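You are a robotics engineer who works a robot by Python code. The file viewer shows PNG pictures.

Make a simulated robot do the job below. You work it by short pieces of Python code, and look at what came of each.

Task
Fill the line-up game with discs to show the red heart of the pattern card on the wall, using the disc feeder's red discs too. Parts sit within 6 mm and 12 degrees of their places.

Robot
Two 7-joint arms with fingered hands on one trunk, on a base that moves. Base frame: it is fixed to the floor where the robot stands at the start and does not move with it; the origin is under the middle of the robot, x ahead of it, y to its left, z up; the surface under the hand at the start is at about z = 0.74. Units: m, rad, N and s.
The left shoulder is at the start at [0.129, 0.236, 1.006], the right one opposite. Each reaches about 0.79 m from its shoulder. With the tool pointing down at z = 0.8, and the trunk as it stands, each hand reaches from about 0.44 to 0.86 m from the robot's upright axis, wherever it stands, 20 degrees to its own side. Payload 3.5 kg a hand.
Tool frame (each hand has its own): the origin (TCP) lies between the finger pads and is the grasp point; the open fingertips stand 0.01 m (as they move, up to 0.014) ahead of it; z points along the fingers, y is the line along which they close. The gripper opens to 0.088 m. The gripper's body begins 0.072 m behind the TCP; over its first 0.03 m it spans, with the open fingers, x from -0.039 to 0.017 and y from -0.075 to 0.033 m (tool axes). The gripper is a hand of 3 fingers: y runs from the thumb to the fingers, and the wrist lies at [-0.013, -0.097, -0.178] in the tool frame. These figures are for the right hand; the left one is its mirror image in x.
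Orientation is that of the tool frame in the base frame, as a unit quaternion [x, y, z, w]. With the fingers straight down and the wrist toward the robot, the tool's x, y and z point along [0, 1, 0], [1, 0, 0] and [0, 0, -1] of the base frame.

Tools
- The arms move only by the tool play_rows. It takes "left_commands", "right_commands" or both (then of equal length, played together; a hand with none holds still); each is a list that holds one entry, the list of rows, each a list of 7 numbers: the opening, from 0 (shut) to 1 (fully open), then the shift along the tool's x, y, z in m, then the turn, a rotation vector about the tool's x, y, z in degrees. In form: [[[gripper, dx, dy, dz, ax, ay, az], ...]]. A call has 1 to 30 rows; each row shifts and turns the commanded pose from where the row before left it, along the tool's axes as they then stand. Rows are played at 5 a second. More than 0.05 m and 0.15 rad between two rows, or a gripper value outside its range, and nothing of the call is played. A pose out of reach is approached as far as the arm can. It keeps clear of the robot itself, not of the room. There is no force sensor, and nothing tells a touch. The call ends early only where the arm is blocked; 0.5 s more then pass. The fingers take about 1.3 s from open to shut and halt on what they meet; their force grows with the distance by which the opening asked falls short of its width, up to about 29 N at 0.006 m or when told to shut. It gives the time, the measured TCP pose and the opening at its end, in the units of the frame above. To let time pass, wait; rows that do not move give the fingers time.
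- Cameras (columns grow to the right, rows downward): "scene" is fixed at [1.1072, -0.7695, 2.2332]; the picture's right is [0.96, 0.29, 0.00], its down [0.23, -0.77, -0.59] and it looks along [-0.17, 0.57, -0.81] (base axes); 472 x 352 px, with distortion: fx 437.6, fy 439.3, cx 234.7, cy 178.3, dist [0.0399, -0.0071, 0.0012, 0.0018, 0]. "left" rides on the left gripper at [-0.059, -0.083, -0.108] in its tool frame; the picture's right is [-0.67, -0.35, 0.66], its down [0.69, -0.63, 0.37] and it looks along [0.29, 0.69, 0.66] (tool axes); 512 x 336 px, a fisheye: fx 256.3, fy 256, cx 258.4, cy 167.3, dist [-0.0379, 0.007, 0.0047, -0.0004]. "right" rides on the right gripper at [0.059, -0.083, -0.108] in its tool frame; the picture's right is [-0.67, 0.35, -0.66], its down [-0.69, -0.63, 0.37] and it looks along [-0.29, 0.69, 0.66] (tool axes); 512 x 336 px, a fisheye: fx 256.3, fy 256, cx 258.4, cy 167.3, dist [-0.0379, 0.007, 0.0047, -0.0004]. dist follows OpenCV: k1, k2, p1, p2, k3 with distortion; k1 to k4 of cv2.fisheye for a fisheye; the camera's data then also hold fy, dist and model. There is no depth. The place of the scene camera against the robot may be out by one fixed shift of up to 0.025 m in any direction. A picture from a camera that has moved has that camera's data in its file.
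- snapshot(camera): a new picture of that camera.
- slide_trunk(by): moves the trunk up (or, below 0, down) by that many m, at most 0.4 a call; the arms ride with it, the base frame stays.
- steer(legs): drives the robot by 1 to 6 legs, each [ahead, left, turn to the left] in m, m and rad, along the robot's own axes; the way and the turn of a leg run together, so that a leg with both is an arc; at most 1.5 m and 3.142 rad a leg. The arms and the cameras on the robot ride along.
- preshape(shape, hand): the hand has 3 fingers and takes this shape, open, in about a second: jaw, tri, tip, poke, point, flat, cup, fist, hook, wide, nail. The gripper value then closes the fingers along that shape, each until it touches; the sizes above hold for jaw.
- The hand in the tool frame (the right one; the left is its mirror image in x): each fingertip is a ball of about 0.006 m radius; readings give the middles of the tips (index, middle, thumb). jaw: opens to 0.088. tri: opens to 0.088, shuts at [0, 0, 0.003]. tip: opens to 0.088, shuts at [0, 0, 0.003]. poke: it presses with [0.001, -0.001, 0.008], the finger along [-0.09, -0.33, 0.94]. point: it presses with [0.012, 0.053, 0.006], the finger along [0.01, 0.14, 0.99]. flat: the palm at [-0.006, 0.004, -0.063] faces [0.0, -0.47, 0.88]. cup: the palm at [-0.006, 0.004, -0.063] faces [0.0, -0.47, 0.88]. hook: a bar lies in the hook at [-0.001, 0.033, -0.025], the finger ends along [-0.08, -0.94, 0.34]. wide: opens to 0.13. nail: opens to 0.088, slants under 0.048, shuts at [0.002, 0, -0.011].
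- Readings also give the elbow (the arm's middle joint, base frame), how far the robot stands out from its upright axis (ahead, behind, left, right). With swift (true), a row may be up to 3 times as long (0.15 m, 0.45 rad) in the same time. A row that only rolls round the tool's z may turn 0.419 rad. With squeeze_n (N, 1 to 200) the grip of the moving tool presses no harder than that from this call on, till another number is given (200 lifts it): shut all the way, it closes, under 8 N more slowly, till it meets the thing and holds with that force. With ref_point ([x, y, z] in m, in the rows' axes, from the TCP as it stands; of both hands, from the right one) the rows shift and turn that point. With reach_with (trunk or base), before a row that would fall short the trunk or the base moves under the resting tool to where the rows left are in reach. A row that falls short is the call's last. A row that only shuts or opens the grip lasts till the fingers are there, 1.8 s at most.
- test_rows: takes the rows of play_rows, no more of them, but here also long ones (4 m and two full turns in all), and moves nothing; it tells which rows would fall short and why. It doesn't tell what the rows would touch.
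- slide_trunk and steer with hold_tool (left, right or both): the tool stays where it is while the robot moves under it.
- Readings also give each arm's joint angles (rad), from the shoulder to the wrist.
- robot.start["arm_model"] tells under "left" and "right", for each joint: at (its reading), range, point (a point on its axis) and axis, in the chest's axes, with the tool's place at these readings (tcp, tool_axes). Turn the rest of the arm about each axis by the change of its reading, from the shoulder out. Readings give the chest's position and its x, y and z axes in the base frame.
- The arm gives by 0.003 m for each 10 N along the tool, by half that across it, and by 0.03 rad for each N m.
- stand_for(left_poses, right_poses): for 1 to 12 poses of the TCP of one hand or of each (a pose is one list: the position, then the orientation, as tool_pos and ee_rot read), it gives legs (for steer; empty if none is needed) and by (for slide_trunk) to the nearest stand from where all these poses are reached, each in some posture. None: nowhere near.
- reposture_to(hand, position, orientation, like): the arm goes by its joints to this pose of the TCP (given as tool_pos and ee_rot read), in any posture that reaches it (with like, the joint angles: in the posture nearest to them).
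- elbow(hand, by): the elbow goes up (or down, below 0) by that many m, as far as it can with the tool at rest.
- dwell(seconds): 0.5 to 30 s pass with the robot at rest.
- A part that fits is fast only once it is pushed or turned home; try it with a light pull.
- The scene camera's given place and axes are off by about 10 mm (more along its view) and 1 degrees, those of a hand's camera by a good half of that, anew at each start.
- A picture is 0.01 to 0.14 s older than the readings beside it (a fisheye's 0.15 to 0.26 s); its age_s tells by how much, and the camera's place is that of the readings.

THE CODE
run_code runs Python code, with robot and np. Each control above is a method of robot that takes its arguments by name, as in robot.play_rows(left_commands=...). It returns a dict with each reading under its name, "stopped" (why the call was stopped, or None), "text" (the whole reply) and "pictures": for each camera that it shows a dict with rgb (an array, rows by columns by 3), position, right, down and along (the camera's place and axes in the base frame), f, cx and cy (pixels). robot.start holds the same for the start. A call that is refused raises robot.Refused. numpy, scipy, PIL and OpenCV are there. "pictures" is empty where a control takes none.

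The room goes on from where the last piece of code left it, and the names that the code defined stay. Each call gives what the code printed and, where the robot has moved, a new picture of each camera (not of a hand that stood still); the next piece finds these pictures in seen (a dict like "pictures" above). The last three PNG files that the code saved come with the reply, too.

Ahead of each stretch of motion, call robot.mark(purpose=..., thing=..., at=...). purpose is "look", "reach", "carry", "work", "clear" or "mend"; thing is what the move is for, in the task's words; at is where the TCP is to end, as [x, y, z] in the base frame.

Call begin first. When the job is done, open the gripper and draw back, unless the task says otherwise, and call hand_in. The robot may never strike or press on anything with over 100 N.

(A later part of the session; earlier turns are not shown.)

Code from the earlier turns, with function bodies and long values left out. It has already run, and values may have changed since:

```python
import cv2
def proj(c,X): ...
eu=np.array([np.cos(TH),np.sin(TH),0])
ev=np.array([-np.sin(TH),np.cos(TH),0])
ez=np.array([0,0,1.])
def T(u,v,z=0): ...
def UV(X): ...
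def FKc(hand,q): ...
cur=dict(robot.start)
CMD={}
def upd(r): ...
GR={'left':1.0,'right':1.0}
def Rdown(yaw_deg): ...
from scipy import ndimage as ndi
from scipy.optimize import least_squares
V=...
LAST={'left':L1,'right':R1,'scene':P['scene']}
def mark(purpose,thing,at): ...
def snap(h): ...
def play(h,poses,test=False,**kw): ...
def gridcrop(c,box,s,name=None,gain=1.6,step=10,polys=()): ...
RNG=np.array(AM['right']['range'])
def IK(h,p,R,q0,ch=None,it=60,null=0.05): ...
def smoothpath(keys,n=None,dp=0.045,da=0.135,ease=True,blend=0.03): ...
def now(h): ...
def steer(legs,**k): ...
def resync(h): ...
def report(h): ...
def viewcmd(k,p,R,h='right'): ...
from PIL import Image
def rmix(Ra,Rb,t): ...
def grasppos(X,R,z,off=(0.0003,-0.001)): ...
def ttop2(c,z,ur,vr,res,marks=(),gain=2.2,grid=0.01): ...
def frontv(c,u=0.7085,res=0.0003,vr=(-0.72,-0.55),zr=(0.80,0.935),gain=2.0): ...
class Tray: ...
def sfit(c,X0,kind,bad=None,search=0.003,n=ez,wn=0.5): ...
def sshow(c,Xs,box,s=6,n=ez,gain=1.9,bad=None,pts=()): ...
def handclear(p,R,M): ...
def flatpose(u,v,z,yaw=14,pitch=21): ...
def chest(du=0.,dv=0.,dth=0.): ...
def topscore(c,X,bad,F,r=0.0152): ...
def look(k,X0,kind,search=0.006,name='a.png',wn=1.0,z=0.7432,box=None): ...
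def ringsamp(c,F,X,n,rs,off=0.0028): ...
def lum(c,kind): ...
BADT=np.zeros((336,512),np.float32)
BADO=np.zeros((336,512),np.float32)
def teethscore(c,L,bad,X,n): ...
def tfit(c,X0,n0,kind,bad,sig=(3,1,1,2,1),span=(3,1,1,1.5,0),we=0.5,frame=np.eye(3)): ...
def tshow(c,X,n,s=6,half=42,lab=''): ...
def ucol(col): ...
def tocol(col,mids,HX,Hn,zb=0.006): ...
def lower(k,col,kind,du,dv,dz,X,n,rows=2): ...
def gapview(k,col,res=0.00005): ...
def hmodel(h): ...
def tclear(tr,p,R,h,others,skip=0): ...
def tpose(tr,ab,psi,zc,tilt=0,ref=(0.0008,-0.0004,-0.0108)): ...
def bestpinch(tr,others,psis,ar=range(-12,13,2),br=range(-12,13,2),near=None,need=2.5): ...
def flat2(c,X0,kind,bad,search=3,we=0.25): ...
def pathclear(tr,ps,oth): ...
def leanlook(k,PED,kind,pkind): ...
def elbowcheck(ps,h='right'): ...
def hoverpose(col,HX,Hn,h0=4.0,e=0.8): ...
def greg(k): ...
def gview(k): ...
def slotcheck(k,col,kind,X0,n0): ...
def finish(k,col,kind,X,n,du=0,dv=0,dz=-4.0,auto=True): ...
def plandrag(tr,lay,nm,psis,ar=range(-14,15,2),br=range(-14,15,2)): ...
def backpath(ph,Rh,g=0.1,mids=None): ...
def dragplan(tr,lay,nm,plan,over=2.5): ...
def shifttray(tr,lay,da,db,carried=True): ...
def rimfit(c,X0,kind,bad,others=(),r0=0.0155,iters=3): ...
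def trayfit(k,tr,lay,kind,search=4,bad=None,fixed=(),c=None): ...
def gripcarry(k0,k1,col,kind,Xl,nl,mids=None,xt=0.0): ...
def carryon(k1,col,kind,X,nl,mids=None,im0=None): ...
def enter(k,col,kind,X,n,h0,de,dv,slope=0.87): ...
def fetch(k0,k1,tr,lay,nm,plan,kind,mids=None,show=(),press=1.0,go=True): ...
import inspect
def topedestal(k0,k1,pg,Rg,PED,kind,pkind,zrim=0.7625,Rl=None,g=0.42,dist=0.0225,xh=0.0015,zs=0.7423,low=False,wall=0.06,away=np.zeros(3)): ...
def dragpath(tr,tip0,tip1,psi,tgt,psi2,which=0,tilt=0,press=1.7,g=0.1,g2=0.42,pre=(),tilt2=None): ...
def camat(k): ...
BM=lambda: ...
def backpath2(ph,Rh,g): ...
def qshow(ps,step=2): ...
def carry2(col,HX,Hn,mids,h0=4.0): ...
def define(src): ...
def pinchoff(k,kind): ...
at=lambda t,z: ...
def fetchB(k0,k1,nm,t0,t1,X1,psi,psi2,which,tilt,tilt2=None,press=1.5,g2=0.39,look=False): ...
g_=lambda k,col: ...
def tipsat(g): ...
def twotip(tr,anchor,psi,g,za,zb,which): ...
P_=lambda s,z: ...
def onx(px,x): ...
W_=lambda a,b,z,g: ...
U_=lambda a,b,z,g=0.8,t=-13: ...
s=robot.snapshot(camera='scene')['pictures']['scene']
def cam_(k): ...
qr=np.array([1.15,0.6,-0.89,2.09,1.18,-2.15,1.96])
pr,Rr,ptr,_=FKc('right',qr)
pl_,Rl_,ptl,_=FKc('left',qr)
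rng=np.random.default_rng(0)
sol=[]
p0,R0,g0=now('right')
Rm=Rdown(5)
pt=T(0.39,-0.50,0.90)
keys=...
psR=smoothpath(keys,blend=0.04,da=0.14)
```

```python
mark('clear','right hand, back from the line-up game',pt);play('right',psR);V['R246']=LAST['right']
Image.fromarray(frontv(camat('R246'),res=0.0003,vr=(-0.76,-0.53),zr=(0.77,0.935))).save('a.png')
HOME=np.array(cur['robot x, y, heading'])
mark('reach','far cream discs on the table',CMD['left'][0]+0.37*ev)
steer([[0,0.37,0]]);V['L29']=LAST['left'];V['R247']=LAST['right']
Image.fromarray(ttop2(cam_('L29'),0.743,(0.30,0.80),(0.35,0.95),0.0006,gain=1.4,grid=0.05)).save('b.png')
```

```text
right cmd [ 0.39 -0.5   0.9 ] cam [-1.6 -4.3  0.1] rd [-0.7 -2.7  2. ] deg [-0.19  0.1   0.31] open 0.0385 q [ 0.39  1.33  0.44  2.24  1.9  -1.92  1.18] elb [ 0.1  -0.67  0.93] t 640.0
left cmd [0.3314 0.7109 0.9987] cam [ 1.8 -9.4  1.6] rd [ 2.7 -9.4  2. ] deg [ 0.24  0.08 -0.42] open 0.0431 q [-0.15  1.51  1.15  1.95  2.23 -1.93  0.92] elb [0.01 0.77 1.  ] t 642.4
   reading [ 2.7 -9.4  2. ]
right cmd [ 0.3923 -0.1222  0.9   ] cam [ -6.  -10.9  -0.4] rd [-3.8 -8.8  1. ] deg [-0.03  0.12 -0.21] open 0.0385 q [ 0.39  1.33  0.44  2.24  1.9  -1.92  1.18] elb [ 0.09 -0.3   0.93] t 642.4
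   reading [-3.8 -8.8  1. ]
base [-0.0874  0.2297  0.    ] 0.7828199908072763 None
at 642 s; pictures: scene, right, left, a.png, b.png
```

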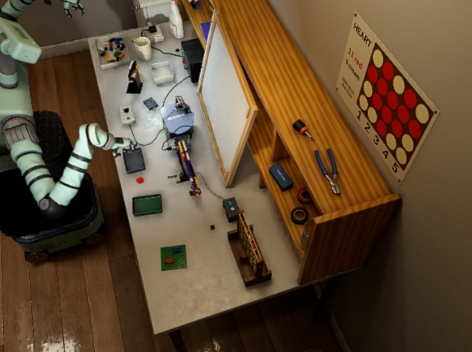

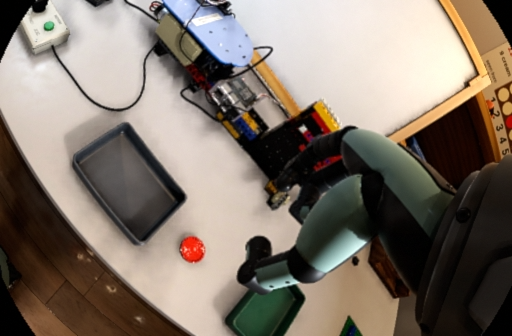

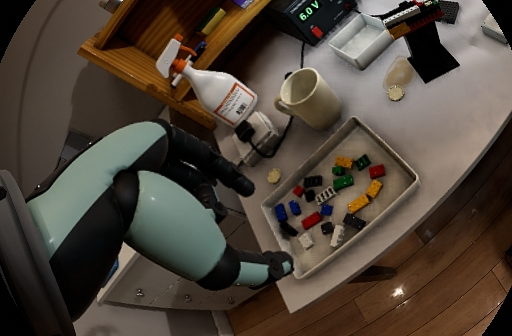

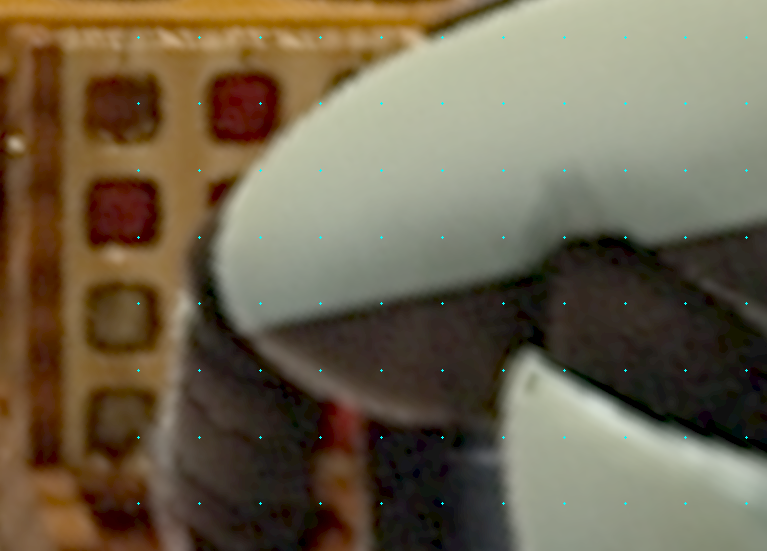

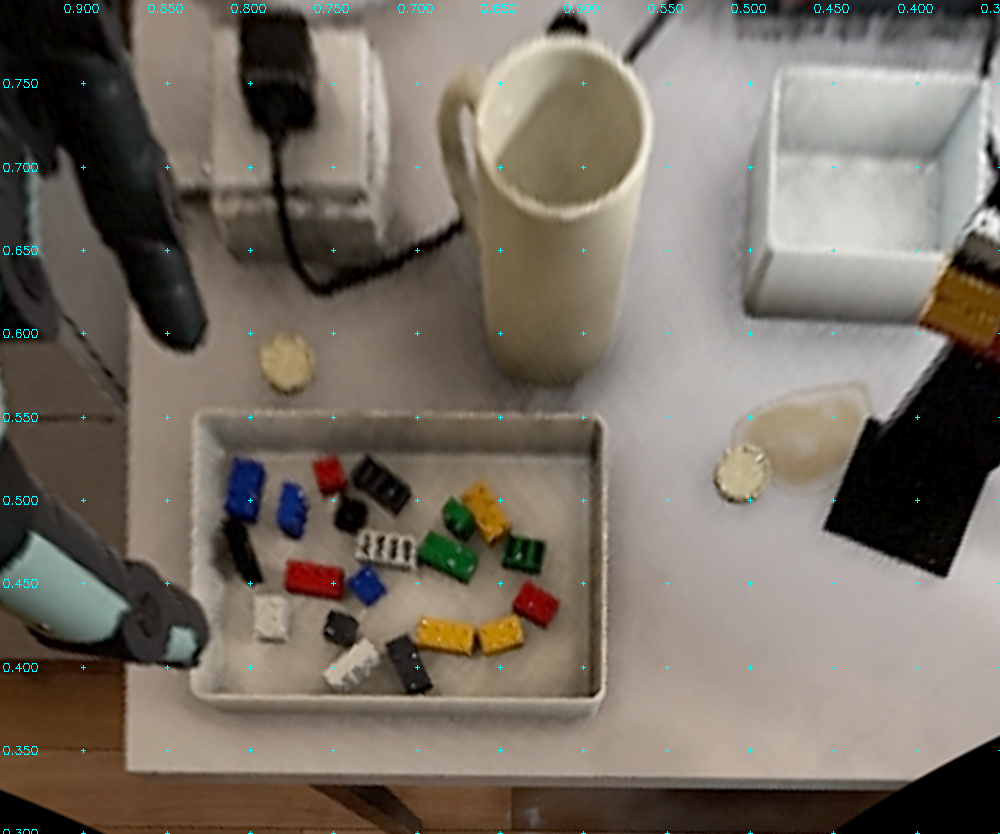

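```python
resync('left');resync('right')
c=cam_('L29');CC=sfit(c,T(0.583,0.778,0.7432),'creamT',None,search=0.004,wn=1);CB=sfit(c,T(0.515,0.506,0.7432),'creamT',None,search=0.004,wn=1);print(UV(CC),UV(CB))
Rg=Rdown(40);pa=T(0.52,0.755,0.915)
q,e,a,pts=IK('left',pa,Rg,np.array([1.0,1.25,-0.35,1.5,1.4,-1.7,1.4]),None,it=40,null=0.01);print(np.round(q,2),e,UV(pts[3]))
mark('reach','far cream disc behind the parts bin',pa)
r=robot.preshape(shape='nail',hand='left');upd(r);GR['left']=1.0
r=robot.reposture_to(hand='left',position=[float(x) for x in pa],orientation=[float(x) for x in Rg.as_quat()],like=[float(x) for x in q]);upd(r);print(r['stopped'])
CMD['left']=(pa,Rg);V['L30']=snap('left');report('left');print(cur['left_fingertips'])
Image.fromarray(ttop2(cam_('L30'),0.743,(0.45,0.75),(0.55,0.90),0.0004,gain=1.5,grid=0.02)).save('a.png')
```

```text
[0.58101196 0.77813721 0.7432    ] [0.51492608 0.50577336 0.7432    ]
[ 1.06  1.42 -0.3   1.45  1.54 -1.85  1.42] 1.1443916996305594e-16 [0.17071504 0.73397091 0.99142933]
None
left cmd [0.52  0.755 0.915] cam [-1.7 -2.   1. ] rd [-1.1  0.3  0.3] deg [-0.28 -0.08  0.15] open 0.0764 q [ 1.04  1.44 -0.29  1.48  1.56 -1.85  1.44] elb [0.17 0.74 0.99] t 646.3
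[[0.0002, 0.0483, 0.0016], [0.0069, -0.0028, -0.0408], [0.0001, -0.0501, 0.0008]]
at 646 s; pictures: scene, left, a.png
```

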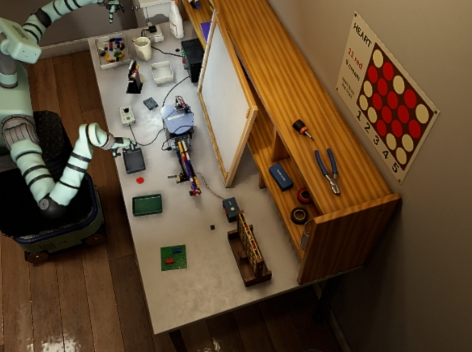

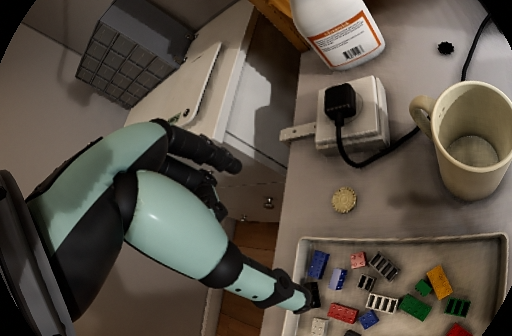

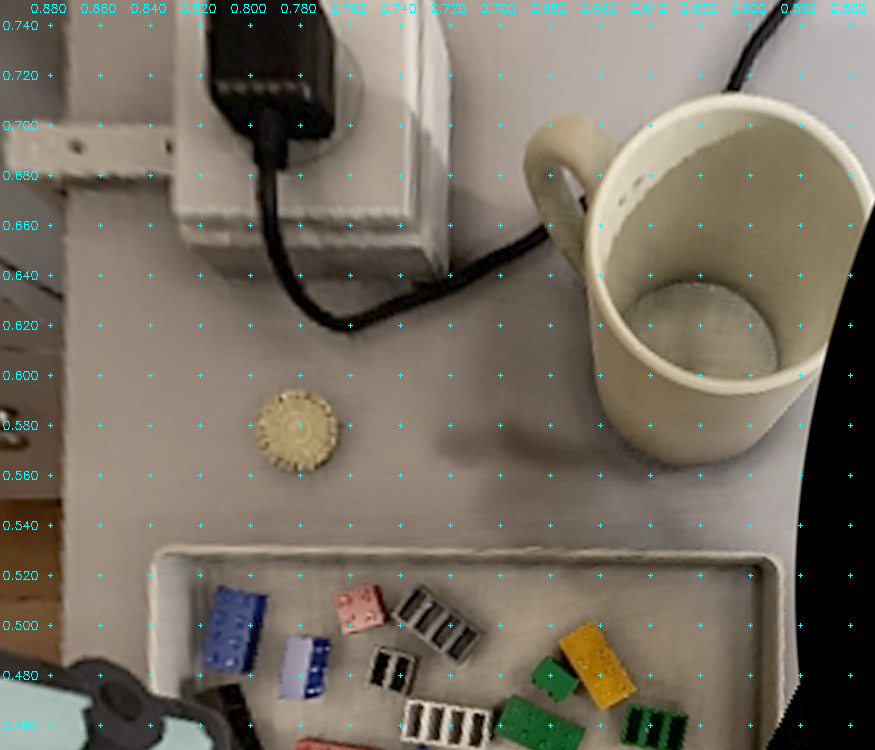

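```python
c=viewcmd('L30',*CMD['left'],h='left');CC=sfit(c,T(0.578,0.781,0.7432),'creamT',None,search=0.004,wn=1);print(UV(CC))
ph=grasppos(CC,Rg,0.748,(-0.0012,-0.0004));p0,R0,g0=now('left')
ps=smoothpath([(p0,R0,g0),(ph*[1,1,0]+0.83*ez,Rg,0.45),(ph*[1,1,0]+0.80*ez,Rg,0.42),(ph,Rg,0.42)],dp=0.035,blend=0.02);ps+=[ps[-1]];print([(round(p[2],3),round(g,2)) for p,_,g in ps])
elbowcheck(ps,'left')
mark('reach','far cream disc behind the parts bin',ph);play('left',ps,squeeze_n=5);V['L31']=LAST['left'];print(cur['left_fingertips'])
def mirror(m): 
    return ndi.binary_dilation(np.roll(m[:,::-1]>0,6,axis=1),iterations=2).astype(float)
LBT,LBO=mirror(BADT),mirror(BADO)
c=viewcmd('L31',*CMD['left'],h='left');X=sfit(c,CC,'creamT',LBO>0,search=0.005,wn=1);X2=rimfit(c,X,'creamT',LBT);print(UV(X),UV(X2))
uv=proj(c,X)[0].astype(int);Image.fromarray(sshow(c,[X2],(uv[0]-55,uv[1]-55,uv[0]+55,uv[1]+55),5,bad=LBO,pts=[CMD['left'][0]+Rg.apply(f) for f in np.array(cur['left_fingertips'])[[0,2]]])).save('a.png')
```

```text
[0.57915993 0.78256311 0.7432    ]
[(np.float64(0.903), 0.92), (np.float64(0.878), 0.76), (np.float64(0.853), 0.6), (np.float64(0.826), 0.45), (np.float64(0.795), 0.42), (np.float64(0.764), 0.42), (np.float64(0.748), 0.42), (np.float64(0.748), 0.42)]
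arm axis to table 0.181 at row 6 [0.21 0.7  0.92] end elbow [0.21 0.7  0.92] miss 0.0000 joint room 1.01
left cmd [0.5787 0.7837 0.748 ] cam [-0.2 -1.4  1.1] rd [-0.2 -1.3 -0.4] deg [0.09 0.16 0.04] open 0.0381 q [ 1.01  1.13 -0.4   1.08  1.13 -1.37  1.15] elb [0.21 0.7  0.92] t 648.4
[[-0.0009, 0.0239, -0.0109], [0.0072, -0.0025, -0.0387], [0.0006, -0.025, -0.0129]]
[0.57898301 0.78123844 0.7432    ] [0.57601994 0.78060289 0.7432    ]
at 648 s; pictures: scene, left, a.png
```

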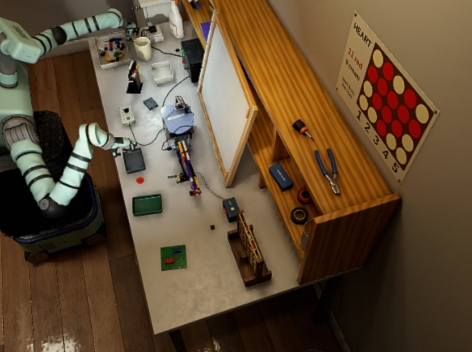

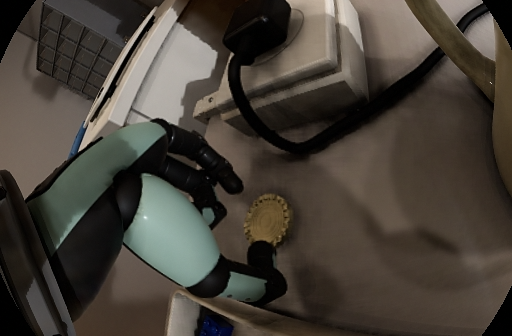

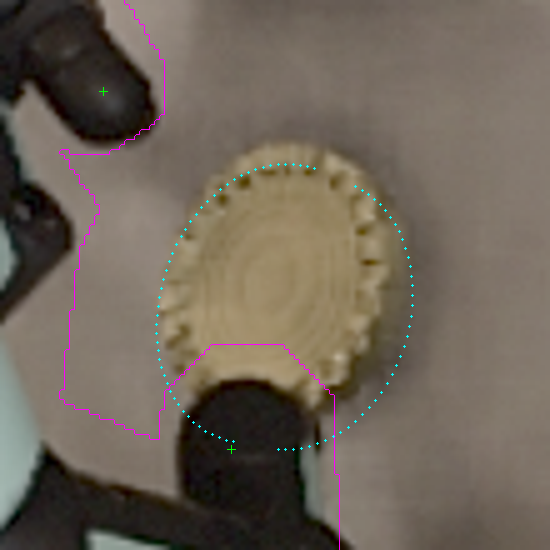

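```python
X3=rimfit(c,X,'cream',LBT);print(UV(X3),CMD['left'][1].inv().apply(X-CMD['left'][0])*1000,CMD['left'][1].inv().apply(X3-CMD['left'][0])*1000)
a=sshow(c,[X3],(212,165,322,275),5,pts=[CMD['left'][0]+Rg.apply(f) for f in[(-0.001,0.024,-0.0104),(-0.001,-0.0245,-0.0116)]])
p_,R_=T(0.386,0.0906,0.748),Rdown(55);c2=viewcmd('R239',p_,R_)
b=sshow(c2,[T(0.3857,0.0924,0.7432)],(195,165,305,275),5,pts=[p_+R_.apply(f) for f in[(0.001,0.024,-0.0104),(0.001,-0.0245,-0.0116)]])
print(R_.inv().apply(T(0.3857,0.0924,0.7432)-p_)*1000)
Image.fromarray(np.hstack([a,b[:,::-1]])).save('a.png')
```

```text
[0.57859999 0.78037708 0.7432    ] [-2.10103623 -1.38700801  4.8       ] [-2.5146679  -2.23408782  4.8       ]
[1.2781832  1.30240075 4.8       ]
at 648 s; pictures: a.png
```

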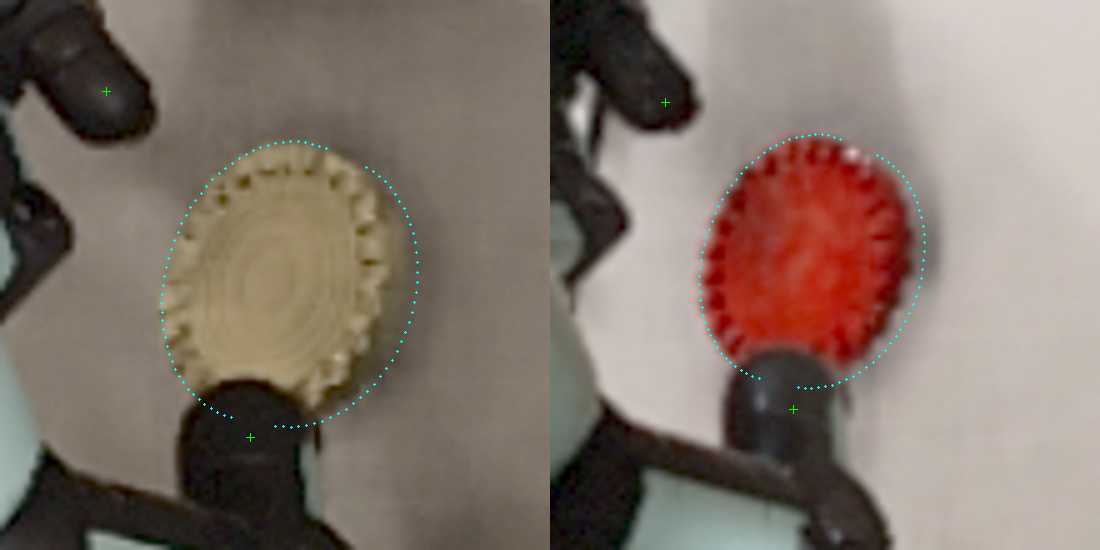

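```python
def pinchoffL(k):
    p0=T(0.43,0,0.7386);R0=Rdown(0);c=viewcmd(k,p0,R0,h='left');X0=p0+R0.apply([-0.001,-0.0004,-0.0085])
    X=sfit(c,X0,'creamT',LBT>0,search=0.003,wn=0.3);X=rimfit(c,X,'cream',LBT);o=R0.inv().apply(X-p0);dz=(o[1]+0.0005)/0.72
    Image.fromarray(sshow(c,[X],(205,160,315,270),5,pts=[p0+R0.apply(f) for f in np.array(cur['left_fingertips'])[[0,2]]])).save('a.png')
    return np.round(o*1000,1),np.round(np.array([o[0]-0.52*dz,-0.0005,o[2]-dz])*1000,1)
def pinchL(k,X,R,g=0.42,z=0.7338):
    pg=grasppos(X,R,z,(-0.0010,-0.0004));mark('reach','cream disc on the table',pg)
    play('left',[(pg+0.006*ez,R,g),(pg+0.001*ez,R,g),(pg,R,g),(pg,R,0),(pg,R,0)],squeeze_n=5);V[k]=LAST['left'];print(cur['left_fingertips'],pinchoffL(k))
CC=(X+X3)/2;pinchL('L32',CC,Rg)
```

```text
left cmd [0.5785 0.7818 0.7338] cam [-0.3 -1.8  2.9] rd [ 0.3 -0.1  0.9] deg [0.12 0.02 0.03] open 0.0297 q [ 1.    1.12 -0.41  1.07  1.11 -1.34  1.15] elb [0.21 0.7  0.91] t 650.2
[[-0.0014, 0.0208, -0.0113], [0.0078, -0.0031, -0.0431], [-0.001, -0.0213, -0.0121]] (array([-1.9, -1.4, -8.5]), array([-1.2, -0.5, -7.2]))
at 650 s; pictures: scene, left, a.png
```

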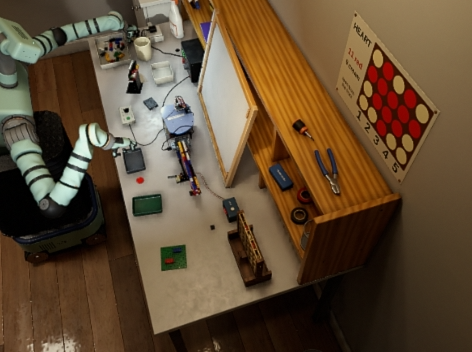

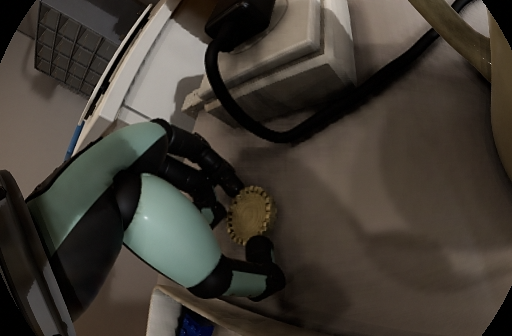

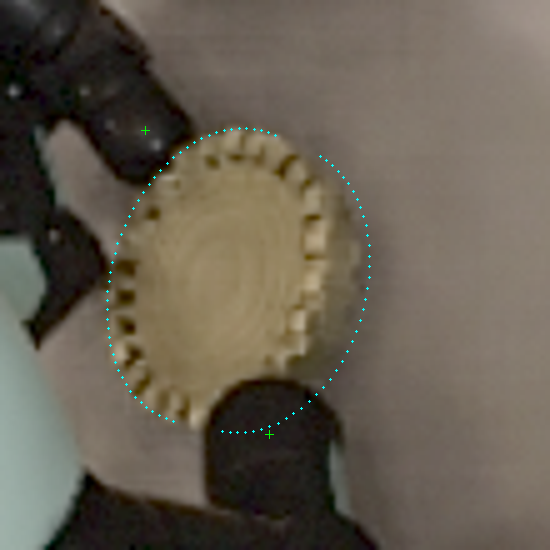

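```python
p,R=CMD['left'];mark('carry','cream disc, to the front of the table',p+0.009*ez)
play('left',[(p+0.009*ez,R,0)]);V['L33']=LAST['left'];print(cur['left_fingertips'],pinchoffL('L33'))
H=T(0.43,0.535,0.7432);Rh=Rdown(25);ph=grasppos(H,Rh,0.7365,(-0.001,-0.0004));p1=CMD['left'][0]
keys=[(p1,R,0),(p1*[1,1,0]+0.783*ez,R,0),(T(0.50,0.70,0.787),rmix(R,Rh,0.4),0),(T(0.45,0.575,0.785),rmix(R,Rh,0.9),0),(ph*[1,1,0]+0.765*ez,Rh,0),(ph,Rh,0)]
psH=smoothpath(keys,dp=0.047,blend=0.014,ease=False);print(np.round([UV(a) for a,_,_ in psH],3));elbowcheck(psH,'left')
```

```text
left cmd [0.5785 0.7818 0.7428] cam [-0.4 -2.2  1.4] rd [-0.3  0.9 -0.5] deg [0.04 0.12 0.03] open 0.0277 q [ 1.    1.13 -0.4   1.08  1.12 -1.36  1.16] elb [0.2  0.7  0.92] t 650.8
[[-0.0008, 0.0202, -0.0102], [0.0067, -0.002, -0.0467], [-0.0025, -0.021, -0.0123]] (array([-2.6, -1.5, -8.5]), array([-1.9, -0.5, -7.1]))
[[0.572 0.775 0.783]
 [0.541 0.743 0.785]
 [0.51  0.711 0.786]
 [0.489 0.672 0.787]
 [0.472 0.631 0.786]
 [0.456 0.59  0.785]
 [0.438 0.551 0.773]
 [0.43  0.536 0.736]]
arm axis to table 0.173 at row 7 [0.15 0.72 0.89] end elbow [0.15 0.72 0.89] miss 0.0000 joint room 0.32
at 651 s; pictures: scene, left, a.png
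```

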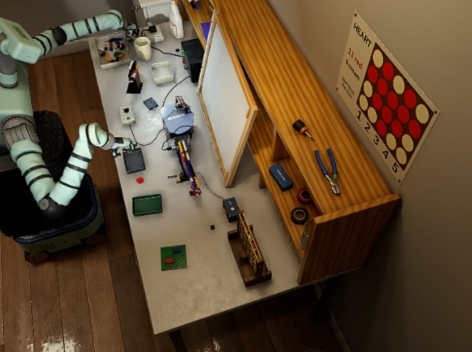

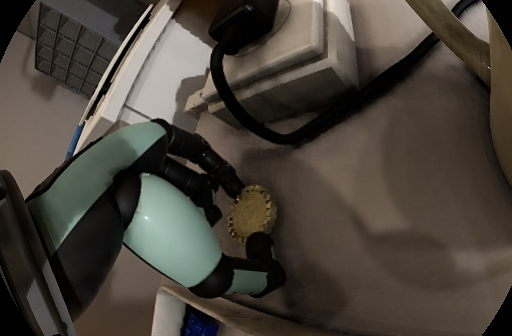

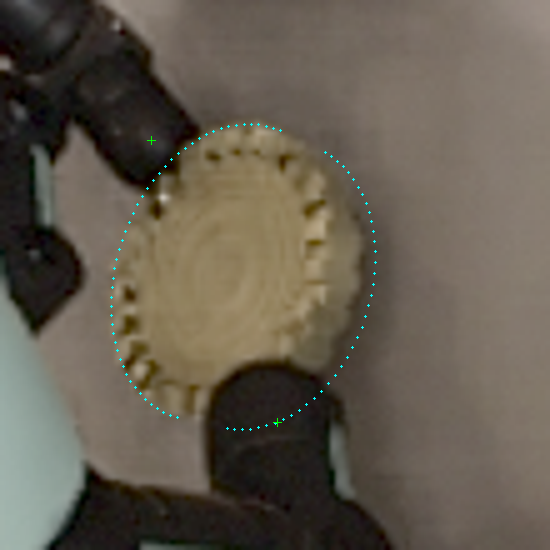

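```python
pg=ph*[1,1,0]+0.7338*ez
ps=psH[:-1]+[(ph+0.006*ez,Rh,0),(ph,Rh,0),(ph,Rh,0.42),(pg+0.003*ez,Rh,0.42),(pg+0.003*ez,Rh,0.42)]
mark('carry','cream disc, to the front of the table',ph);play('left',ps);V['L34']=LAST['left']
c=viewcmd('L34',*CMD['left'],h='left');X=sfit(c,H,'creamT',LBO>0,search=0.005,wn=0.5);X3=rimfit(c,X,'cream',LBT);print(UV(X),UV(X3),CMD['left'][1].inv().apply(X3-CMD['left'][0])*1000)
Image.fromarray(sshow(c,[X3],(205,160,315,270),5)).save('a.png')
Image.fromarray(ttop2(c,0.743,(0.33,0.62),(0.30,0.60),0.0004,gain=1.5,grid=0.02)).save('b.png')
```

```text
left cmd [0.4299 0.5361 0.7368] cam [ 0.1 -1.1  2.6] rd [-0.2 -0.1  0.2] deg [-0.04 -0.12  0.12] open 0.0356 q [ 0.75  1.24 -0.54  2.21  1.21 -1.87  2.  ] elb [0.15 0.73 0.91] t 653.9
[0.42996956 0.53454682 0.7432    ] [0.42933448 0.53286994 0.7432    ] [-2.64923259 -1.90337133 -6.4       ]
at 654 s; pictures: scene, left, a.png, b.png
```

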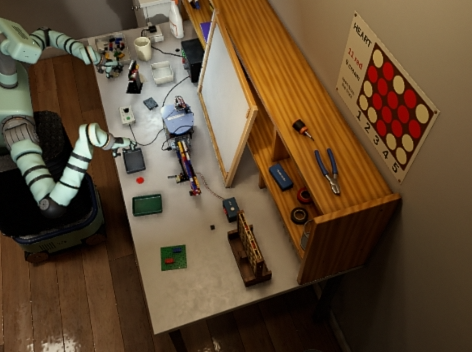

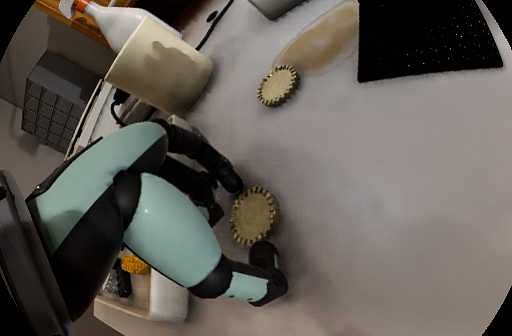

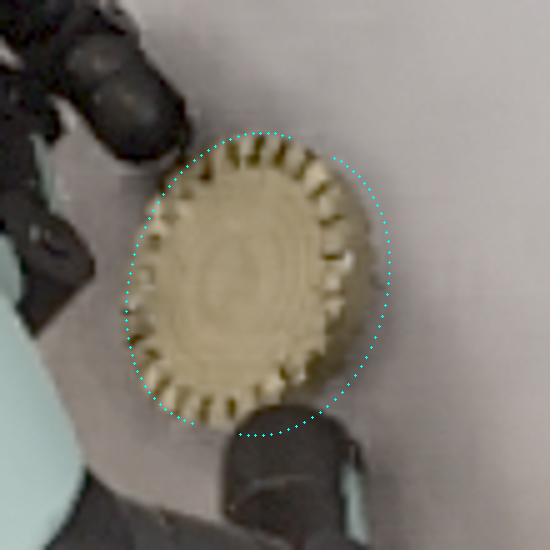

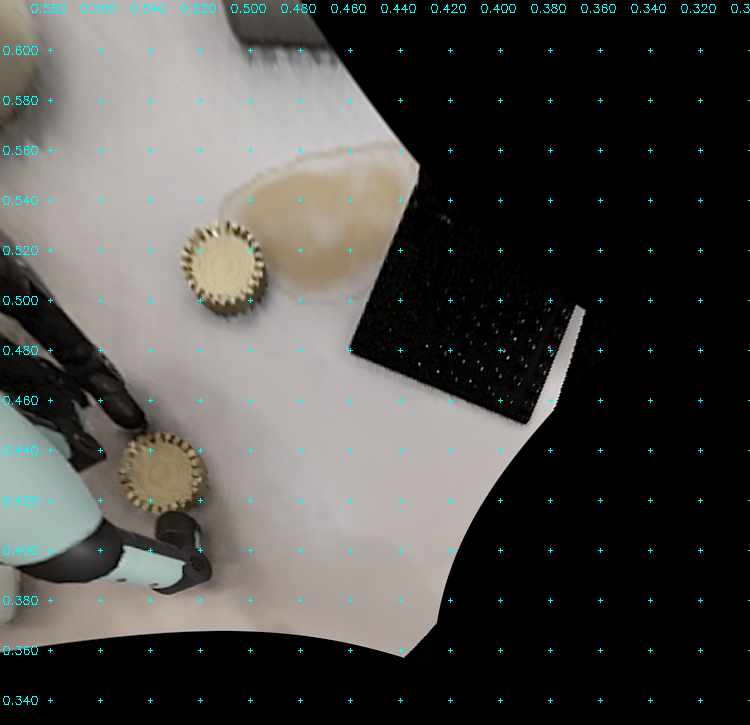

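```python
def pinchL(k,X,R,g=0.42,z=0.7338):
    pg=grasppos(X,R,z,(-0.0010,-0.0004));mark('reach','cream disc on the table',pg);p=CMD['left'][0]
    pre=[(pg+0.006*ez,R,g),(pg+0.001*ez,R,g)] if p[2]-z>0.006 else [(pg+0.0025*ez,R,g)]
    play('left',pre+[(pg,R,g),(pg,R,0),(pg,R,0)],squeeze_n=5);V[k]=LAST['left'];o,o2=pinchoffL(k);print(cur['left_fingertips'],o,o2)
    return 0.0245<cur['left_opening']<0.0315 and abs(o2[0]+1.3)<1.5
def hopL(dest,Rd,zs):
    p,R=CMD['left'];ph=grasppos(dest,Rd,zs,(-0.0014,-0.0008))
    keys=[(p*[1,1,0]+0.760*ez,R,0),(T(0.5*(p@eu)+0.5*0.405,p@ev-0.06,0.782),rmix(R,Rd,0.15),0),(T(0.402,0.37,0.787),rmix(R,Rd,0.45),0),(T(0.395,0.16,0.787),rmix(R,Rd,0.9),0),(ph*[1,1,0]+0.765*ez,Rd,0)]
    return [(p+0.008*ez,R,0),keys[0]]+smoothpath(keys,dp=0.049,blend=0.02,ease=False)+[(ph+0.005*ez,Rd,0),(ph,Rd,0)],ph
P1=T(0.382,0.110,0.7432);Rd=Rdown(8)
ok=pinchL('L35',(X+X3)/2,Rh);ps,ph=hopL(P1,Rd,0.7362)
ps+=[(ph,Rd,0.42),(ph+0.012*ez,Rd,0.42),(ph+0.012*ez,Rd,0.42)]
print(np.round([UV(a) for a,_,_ in ps],3));e=elbowcheck(ps,'left');t=play('left',ps,test=True);print(t)
```

```text
left cmd [0.4296 0.5348 0.7338] cam [-0.3 -0.6  2.1] rd [0.2 0.1 0.8] deg [-0.05 -0.22  0.14] open 0.0294 q [ 0.75  1.23 -0.54  2.21  1.2  -1.87  2.  ] elb [0.15 0.73 0.9 ] t 655.2
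[[-0.0006, 0.0204, -0.0108], [0.007, -0.0027, -0.0422], [-0.0012, -0.0207, -0.0122]] [-1.2 -0.8 -8.5] [-1.  -0.5 -8.1]
[[0.43  0.535 0.742]
 [0.43  0.535 0.76 ]
 [0.42  0.49  0.776]
 [0.413 0.443 0.784]
 [0.406 0.396 0.786]
 [0.401 0.347 0.787]
 [0.4   0.299 0.787]
 [0.398 0.251 0.787]
 [0.396 0.203 0.787]
 [0.393 0.155 0.784]
 [0.383 0.111 0.765]
 [0.383 0.111 0.741]
 [0.383 0.111 0.736]
 [0.383 0.111 0.736]
 [0.383 0.111 0.748]
 [0.383 0.111 0.748]]
arm axis to table 0.133 at row 12 [0.3  0.39 0.87] end elbow [0.3  0.39 0.88] miss 0.0000 joint room 0.17
every row is in reach
left fingertips at the last pose, as now bent (base frame): [[0.261, 0.326, 0.759], [0.239, 0.316, 0.79], [0.232, 0.298, 0.76]]
at 655 s; pictures: scene, left, a.png
```

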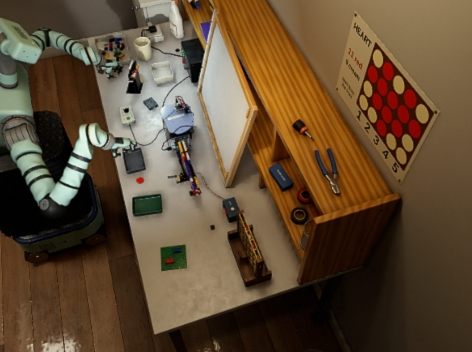

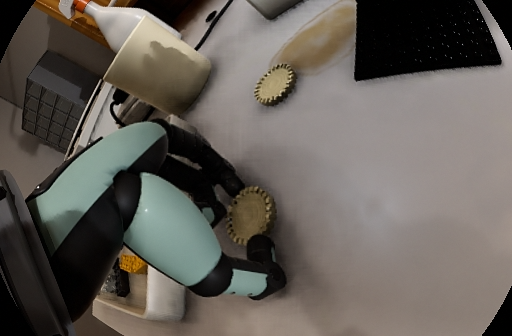

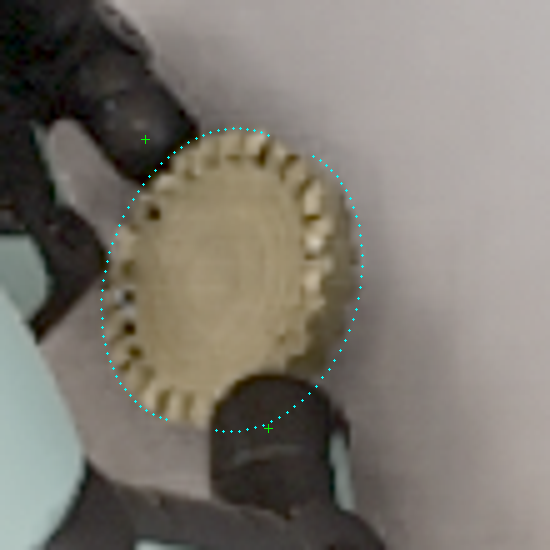

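```python
mark('carry','cream disc, into the right hand\'s reach',ph);play('left',ps);V['L36']=LAST['left']
c=viewcmd('L36',*CMD['left'],h='left');X=sfit(c,P1,'creamT',LBO>0,search=0.005,wn=0.5);X3=rimfit(c,X,'cream',LBT);print(UV(X),UV(X3));P1m=(X+X3)/2
Image.fromarray(sshow(c,[P1m],(205,160,325,280),5)).save('a.png')
```

```text
left cmd [0.3826 0.1115 0.7482] cam [-0.7 -1.   1.1] rd [-1.5  0.6 -0.2] deg [ 0.25  0.19 -0.  ] open 0.0368 q [ 1.69  0.19 -1.33  1.69  1.54 -2.28  2.71] elb [0.33 0.4  0.94] t 659.9
[0.38301017 0.11011917 0.7432    ] [0.37955439 0.11133942 0.7432    ]
at 660 s; pictures: scene, left, a.png
```

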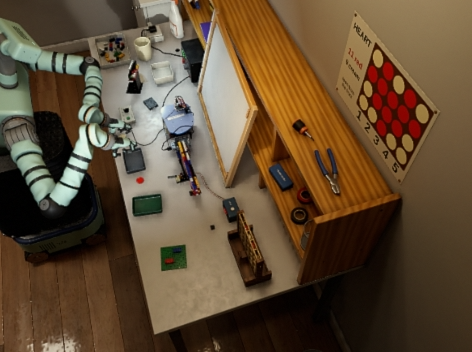

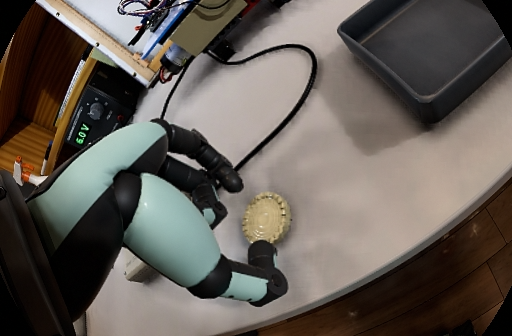

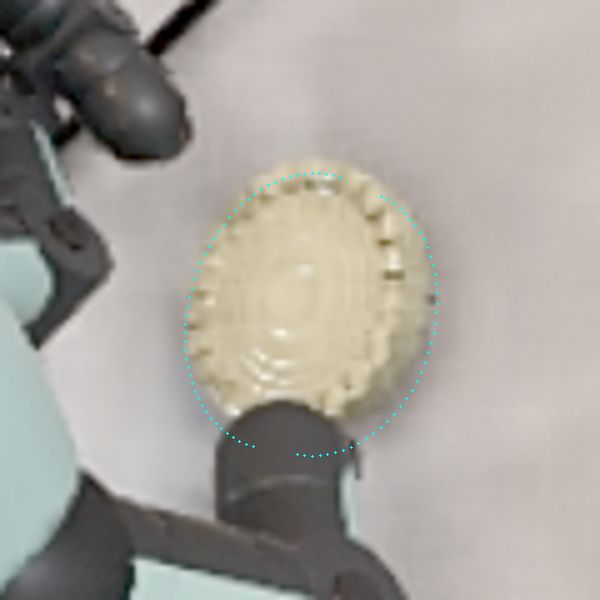

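```python
P1=X;s2=robot.snapshot(camera='scene')['pictures']['scene']
f=lambda s:cv2.resize(s['rgb'][45:110,112:162],None,fx=9,fy=9,interpolation=cv2.INTER_CUBIC)
Image.fromarray(np.hstack([f(s),f(s2)])).save('a.png')
Image.fromarray(np.hstack([gridcrop(V['L29'],(370,0,470,90),6,None,1.6,step=10),gridcrop(V['L2'],(290,200,420,317),5,None,1.6,step=10)[:540]])).save('b.png')
Image.fromarray(np.hstack([gridcrop(V['L23'],(240,180,400,320),4,None,1.6,step=10),gridcrop(V['L1'],(200,180,340,320),4,None,1.6,step=10)])).save('c.png')
print(np.round([UV(np.array(cam_(k)['position'])) for k in('L29','L2','L23','L1','Lp')],3))
```

```text
[[0.256 0.642 1.102]
 [0.397 0.386 1.073]
 [0.394 0.373 0.997]
 [0.319 0.204 1.132]
 [0.26  0.272 1.101]]
at 660 s; pictures: a.png, b.png, c.png
```

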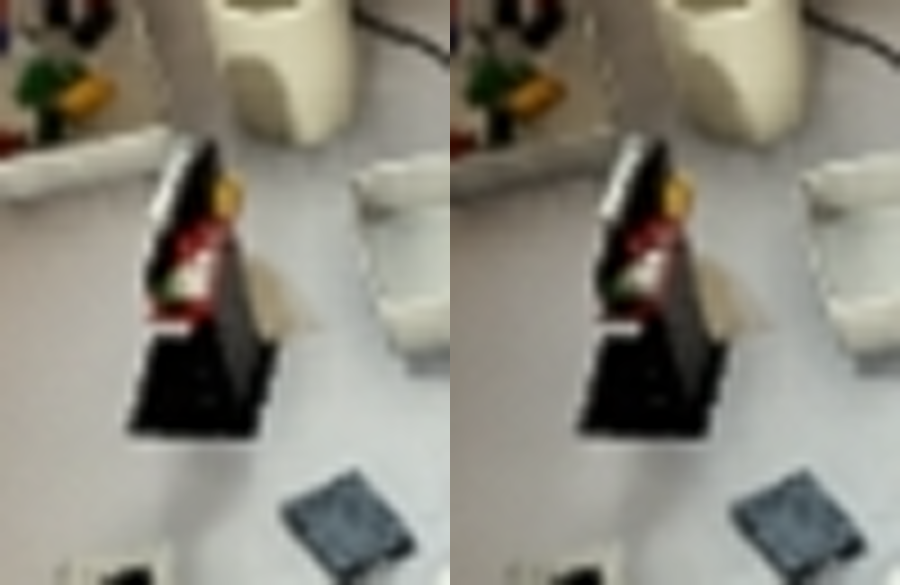

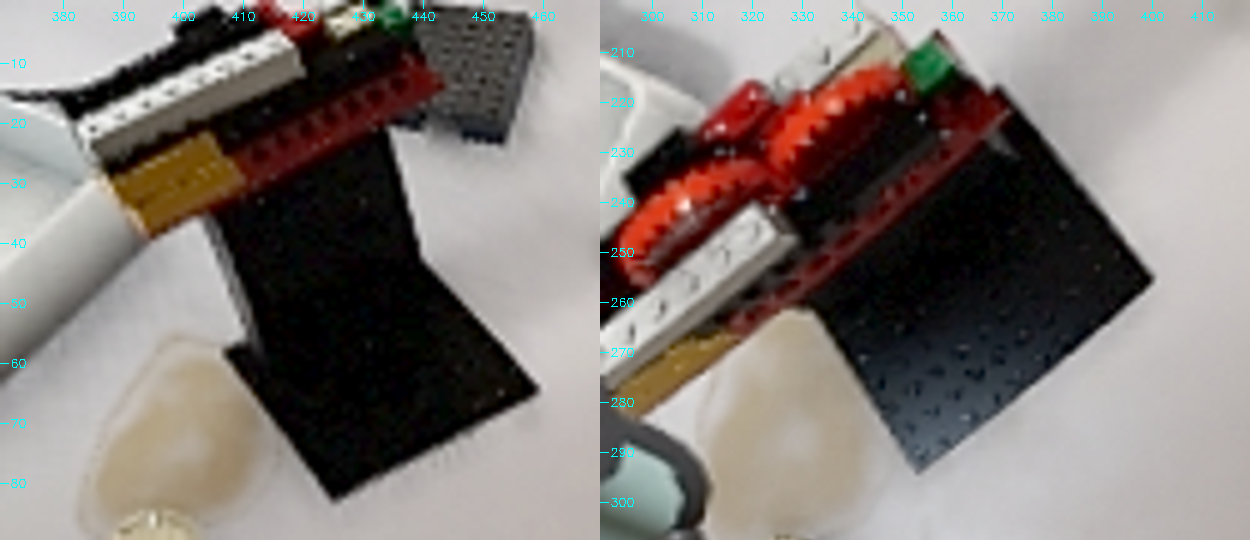

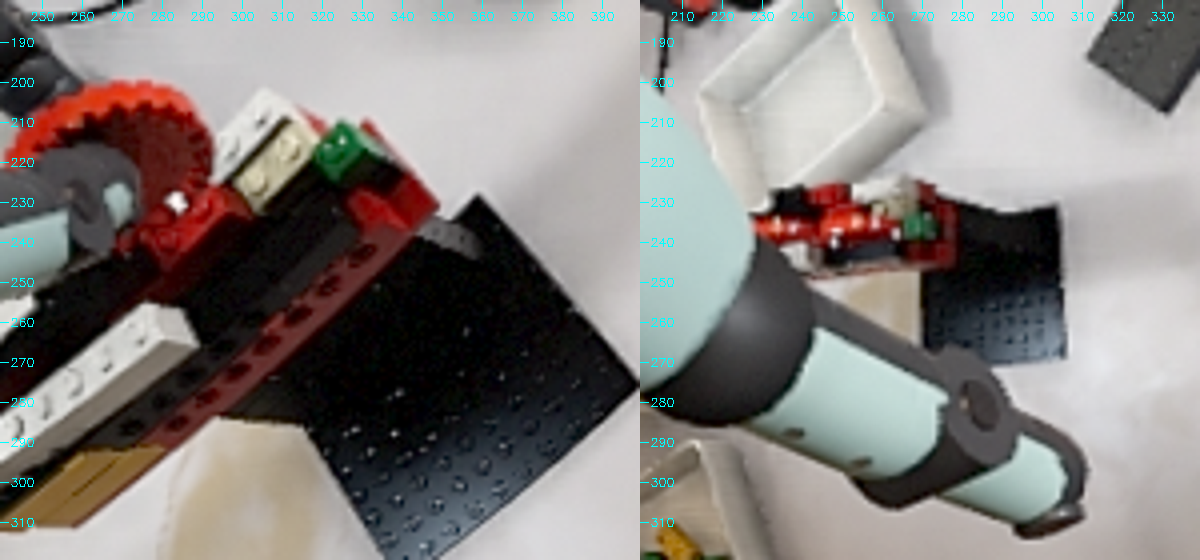

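```python
def tri(obs):
    r_=least_squares(lambda X:np.concatenate([proj(cam_(k),X)[0]-px for k,px in obs]),T(0.5,0.42,0.86));return np.round(UV(r_.x),4),np.round(r_.fun,1)
print('left low',tri([('L29',(394,38.5)),('L23',(258,311))]));print('right front',tri([('L29',(443,13.5)),('L23',(349,231))]));print('white beam right end',tri([('L29',(419,7)),('L23',(281,258))]))
Image.fromarray(np.hstack([gridcrop(V['L23'],(180,250,290,336),6,None,1.6,step=10),gridcrop(V['Lp'],(200,160,310,246),6,None,1.6,step=10)])).save('a.png')
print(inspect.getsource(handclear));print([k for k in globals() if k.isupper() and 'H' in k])
```

```text
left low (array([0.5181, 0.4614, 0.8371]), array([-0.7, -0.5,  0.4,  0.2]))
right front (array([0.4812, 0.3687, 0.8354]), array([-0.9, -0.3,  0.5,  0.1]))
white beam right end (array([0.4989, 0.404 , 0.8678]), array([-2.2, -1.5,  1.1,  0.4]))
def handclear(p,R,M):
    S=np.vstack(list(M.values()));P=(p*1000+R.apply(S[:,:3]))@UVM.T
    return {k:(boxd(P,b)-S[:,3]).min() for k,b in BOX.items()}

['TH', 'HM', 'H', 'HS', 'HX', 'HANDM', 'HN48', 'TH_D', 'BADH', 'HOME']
at 660 s; pictures: a.png
```

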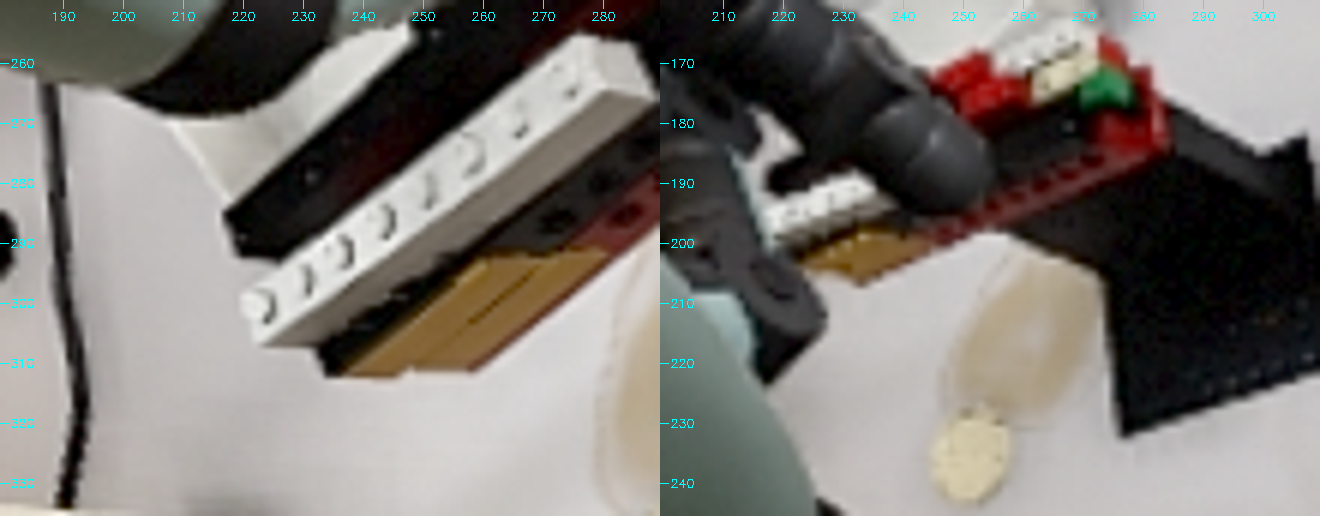

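```python
cs=robot.snapshot(camera='scene')['pictures']['scene'];cl=snap('left')
Image.fromarray(cv2.resize(cs['rgb'],None,fx=2.5,fy=2.5,interpolation=cv2.INTER_CUBIC)).save('a.png')
Image.fromarray(cv2.resize(cl['rgb'],None,fx=2.5,fy=2.5,interpolation=cv2.INTER_CUBIC)).save('b.png')
print(sorted(V.keys(),key=str)[-5:],[k for k in V if str(k).startswith('L')])
```

```text
['S13', 'S27', 'S46', 'S53', 'S89'] ['L0', 'L1', 'L2', 'L3', 'L4', 'L5', 'L6', 'L7', 'L8', 'L9', 'L10', 'L11', 'L18', 'L19', 'L20', 'L21', 'L22', 'L23', 'L24', 'L25', 'L26', 'L28', 'L89', 'L106', 'Lp', 'L29', 'L30', 'L31', 'L32', 'L33', 'L34', 'L35', 'L36']
at 660 s; pictures: a.png, b.png
```

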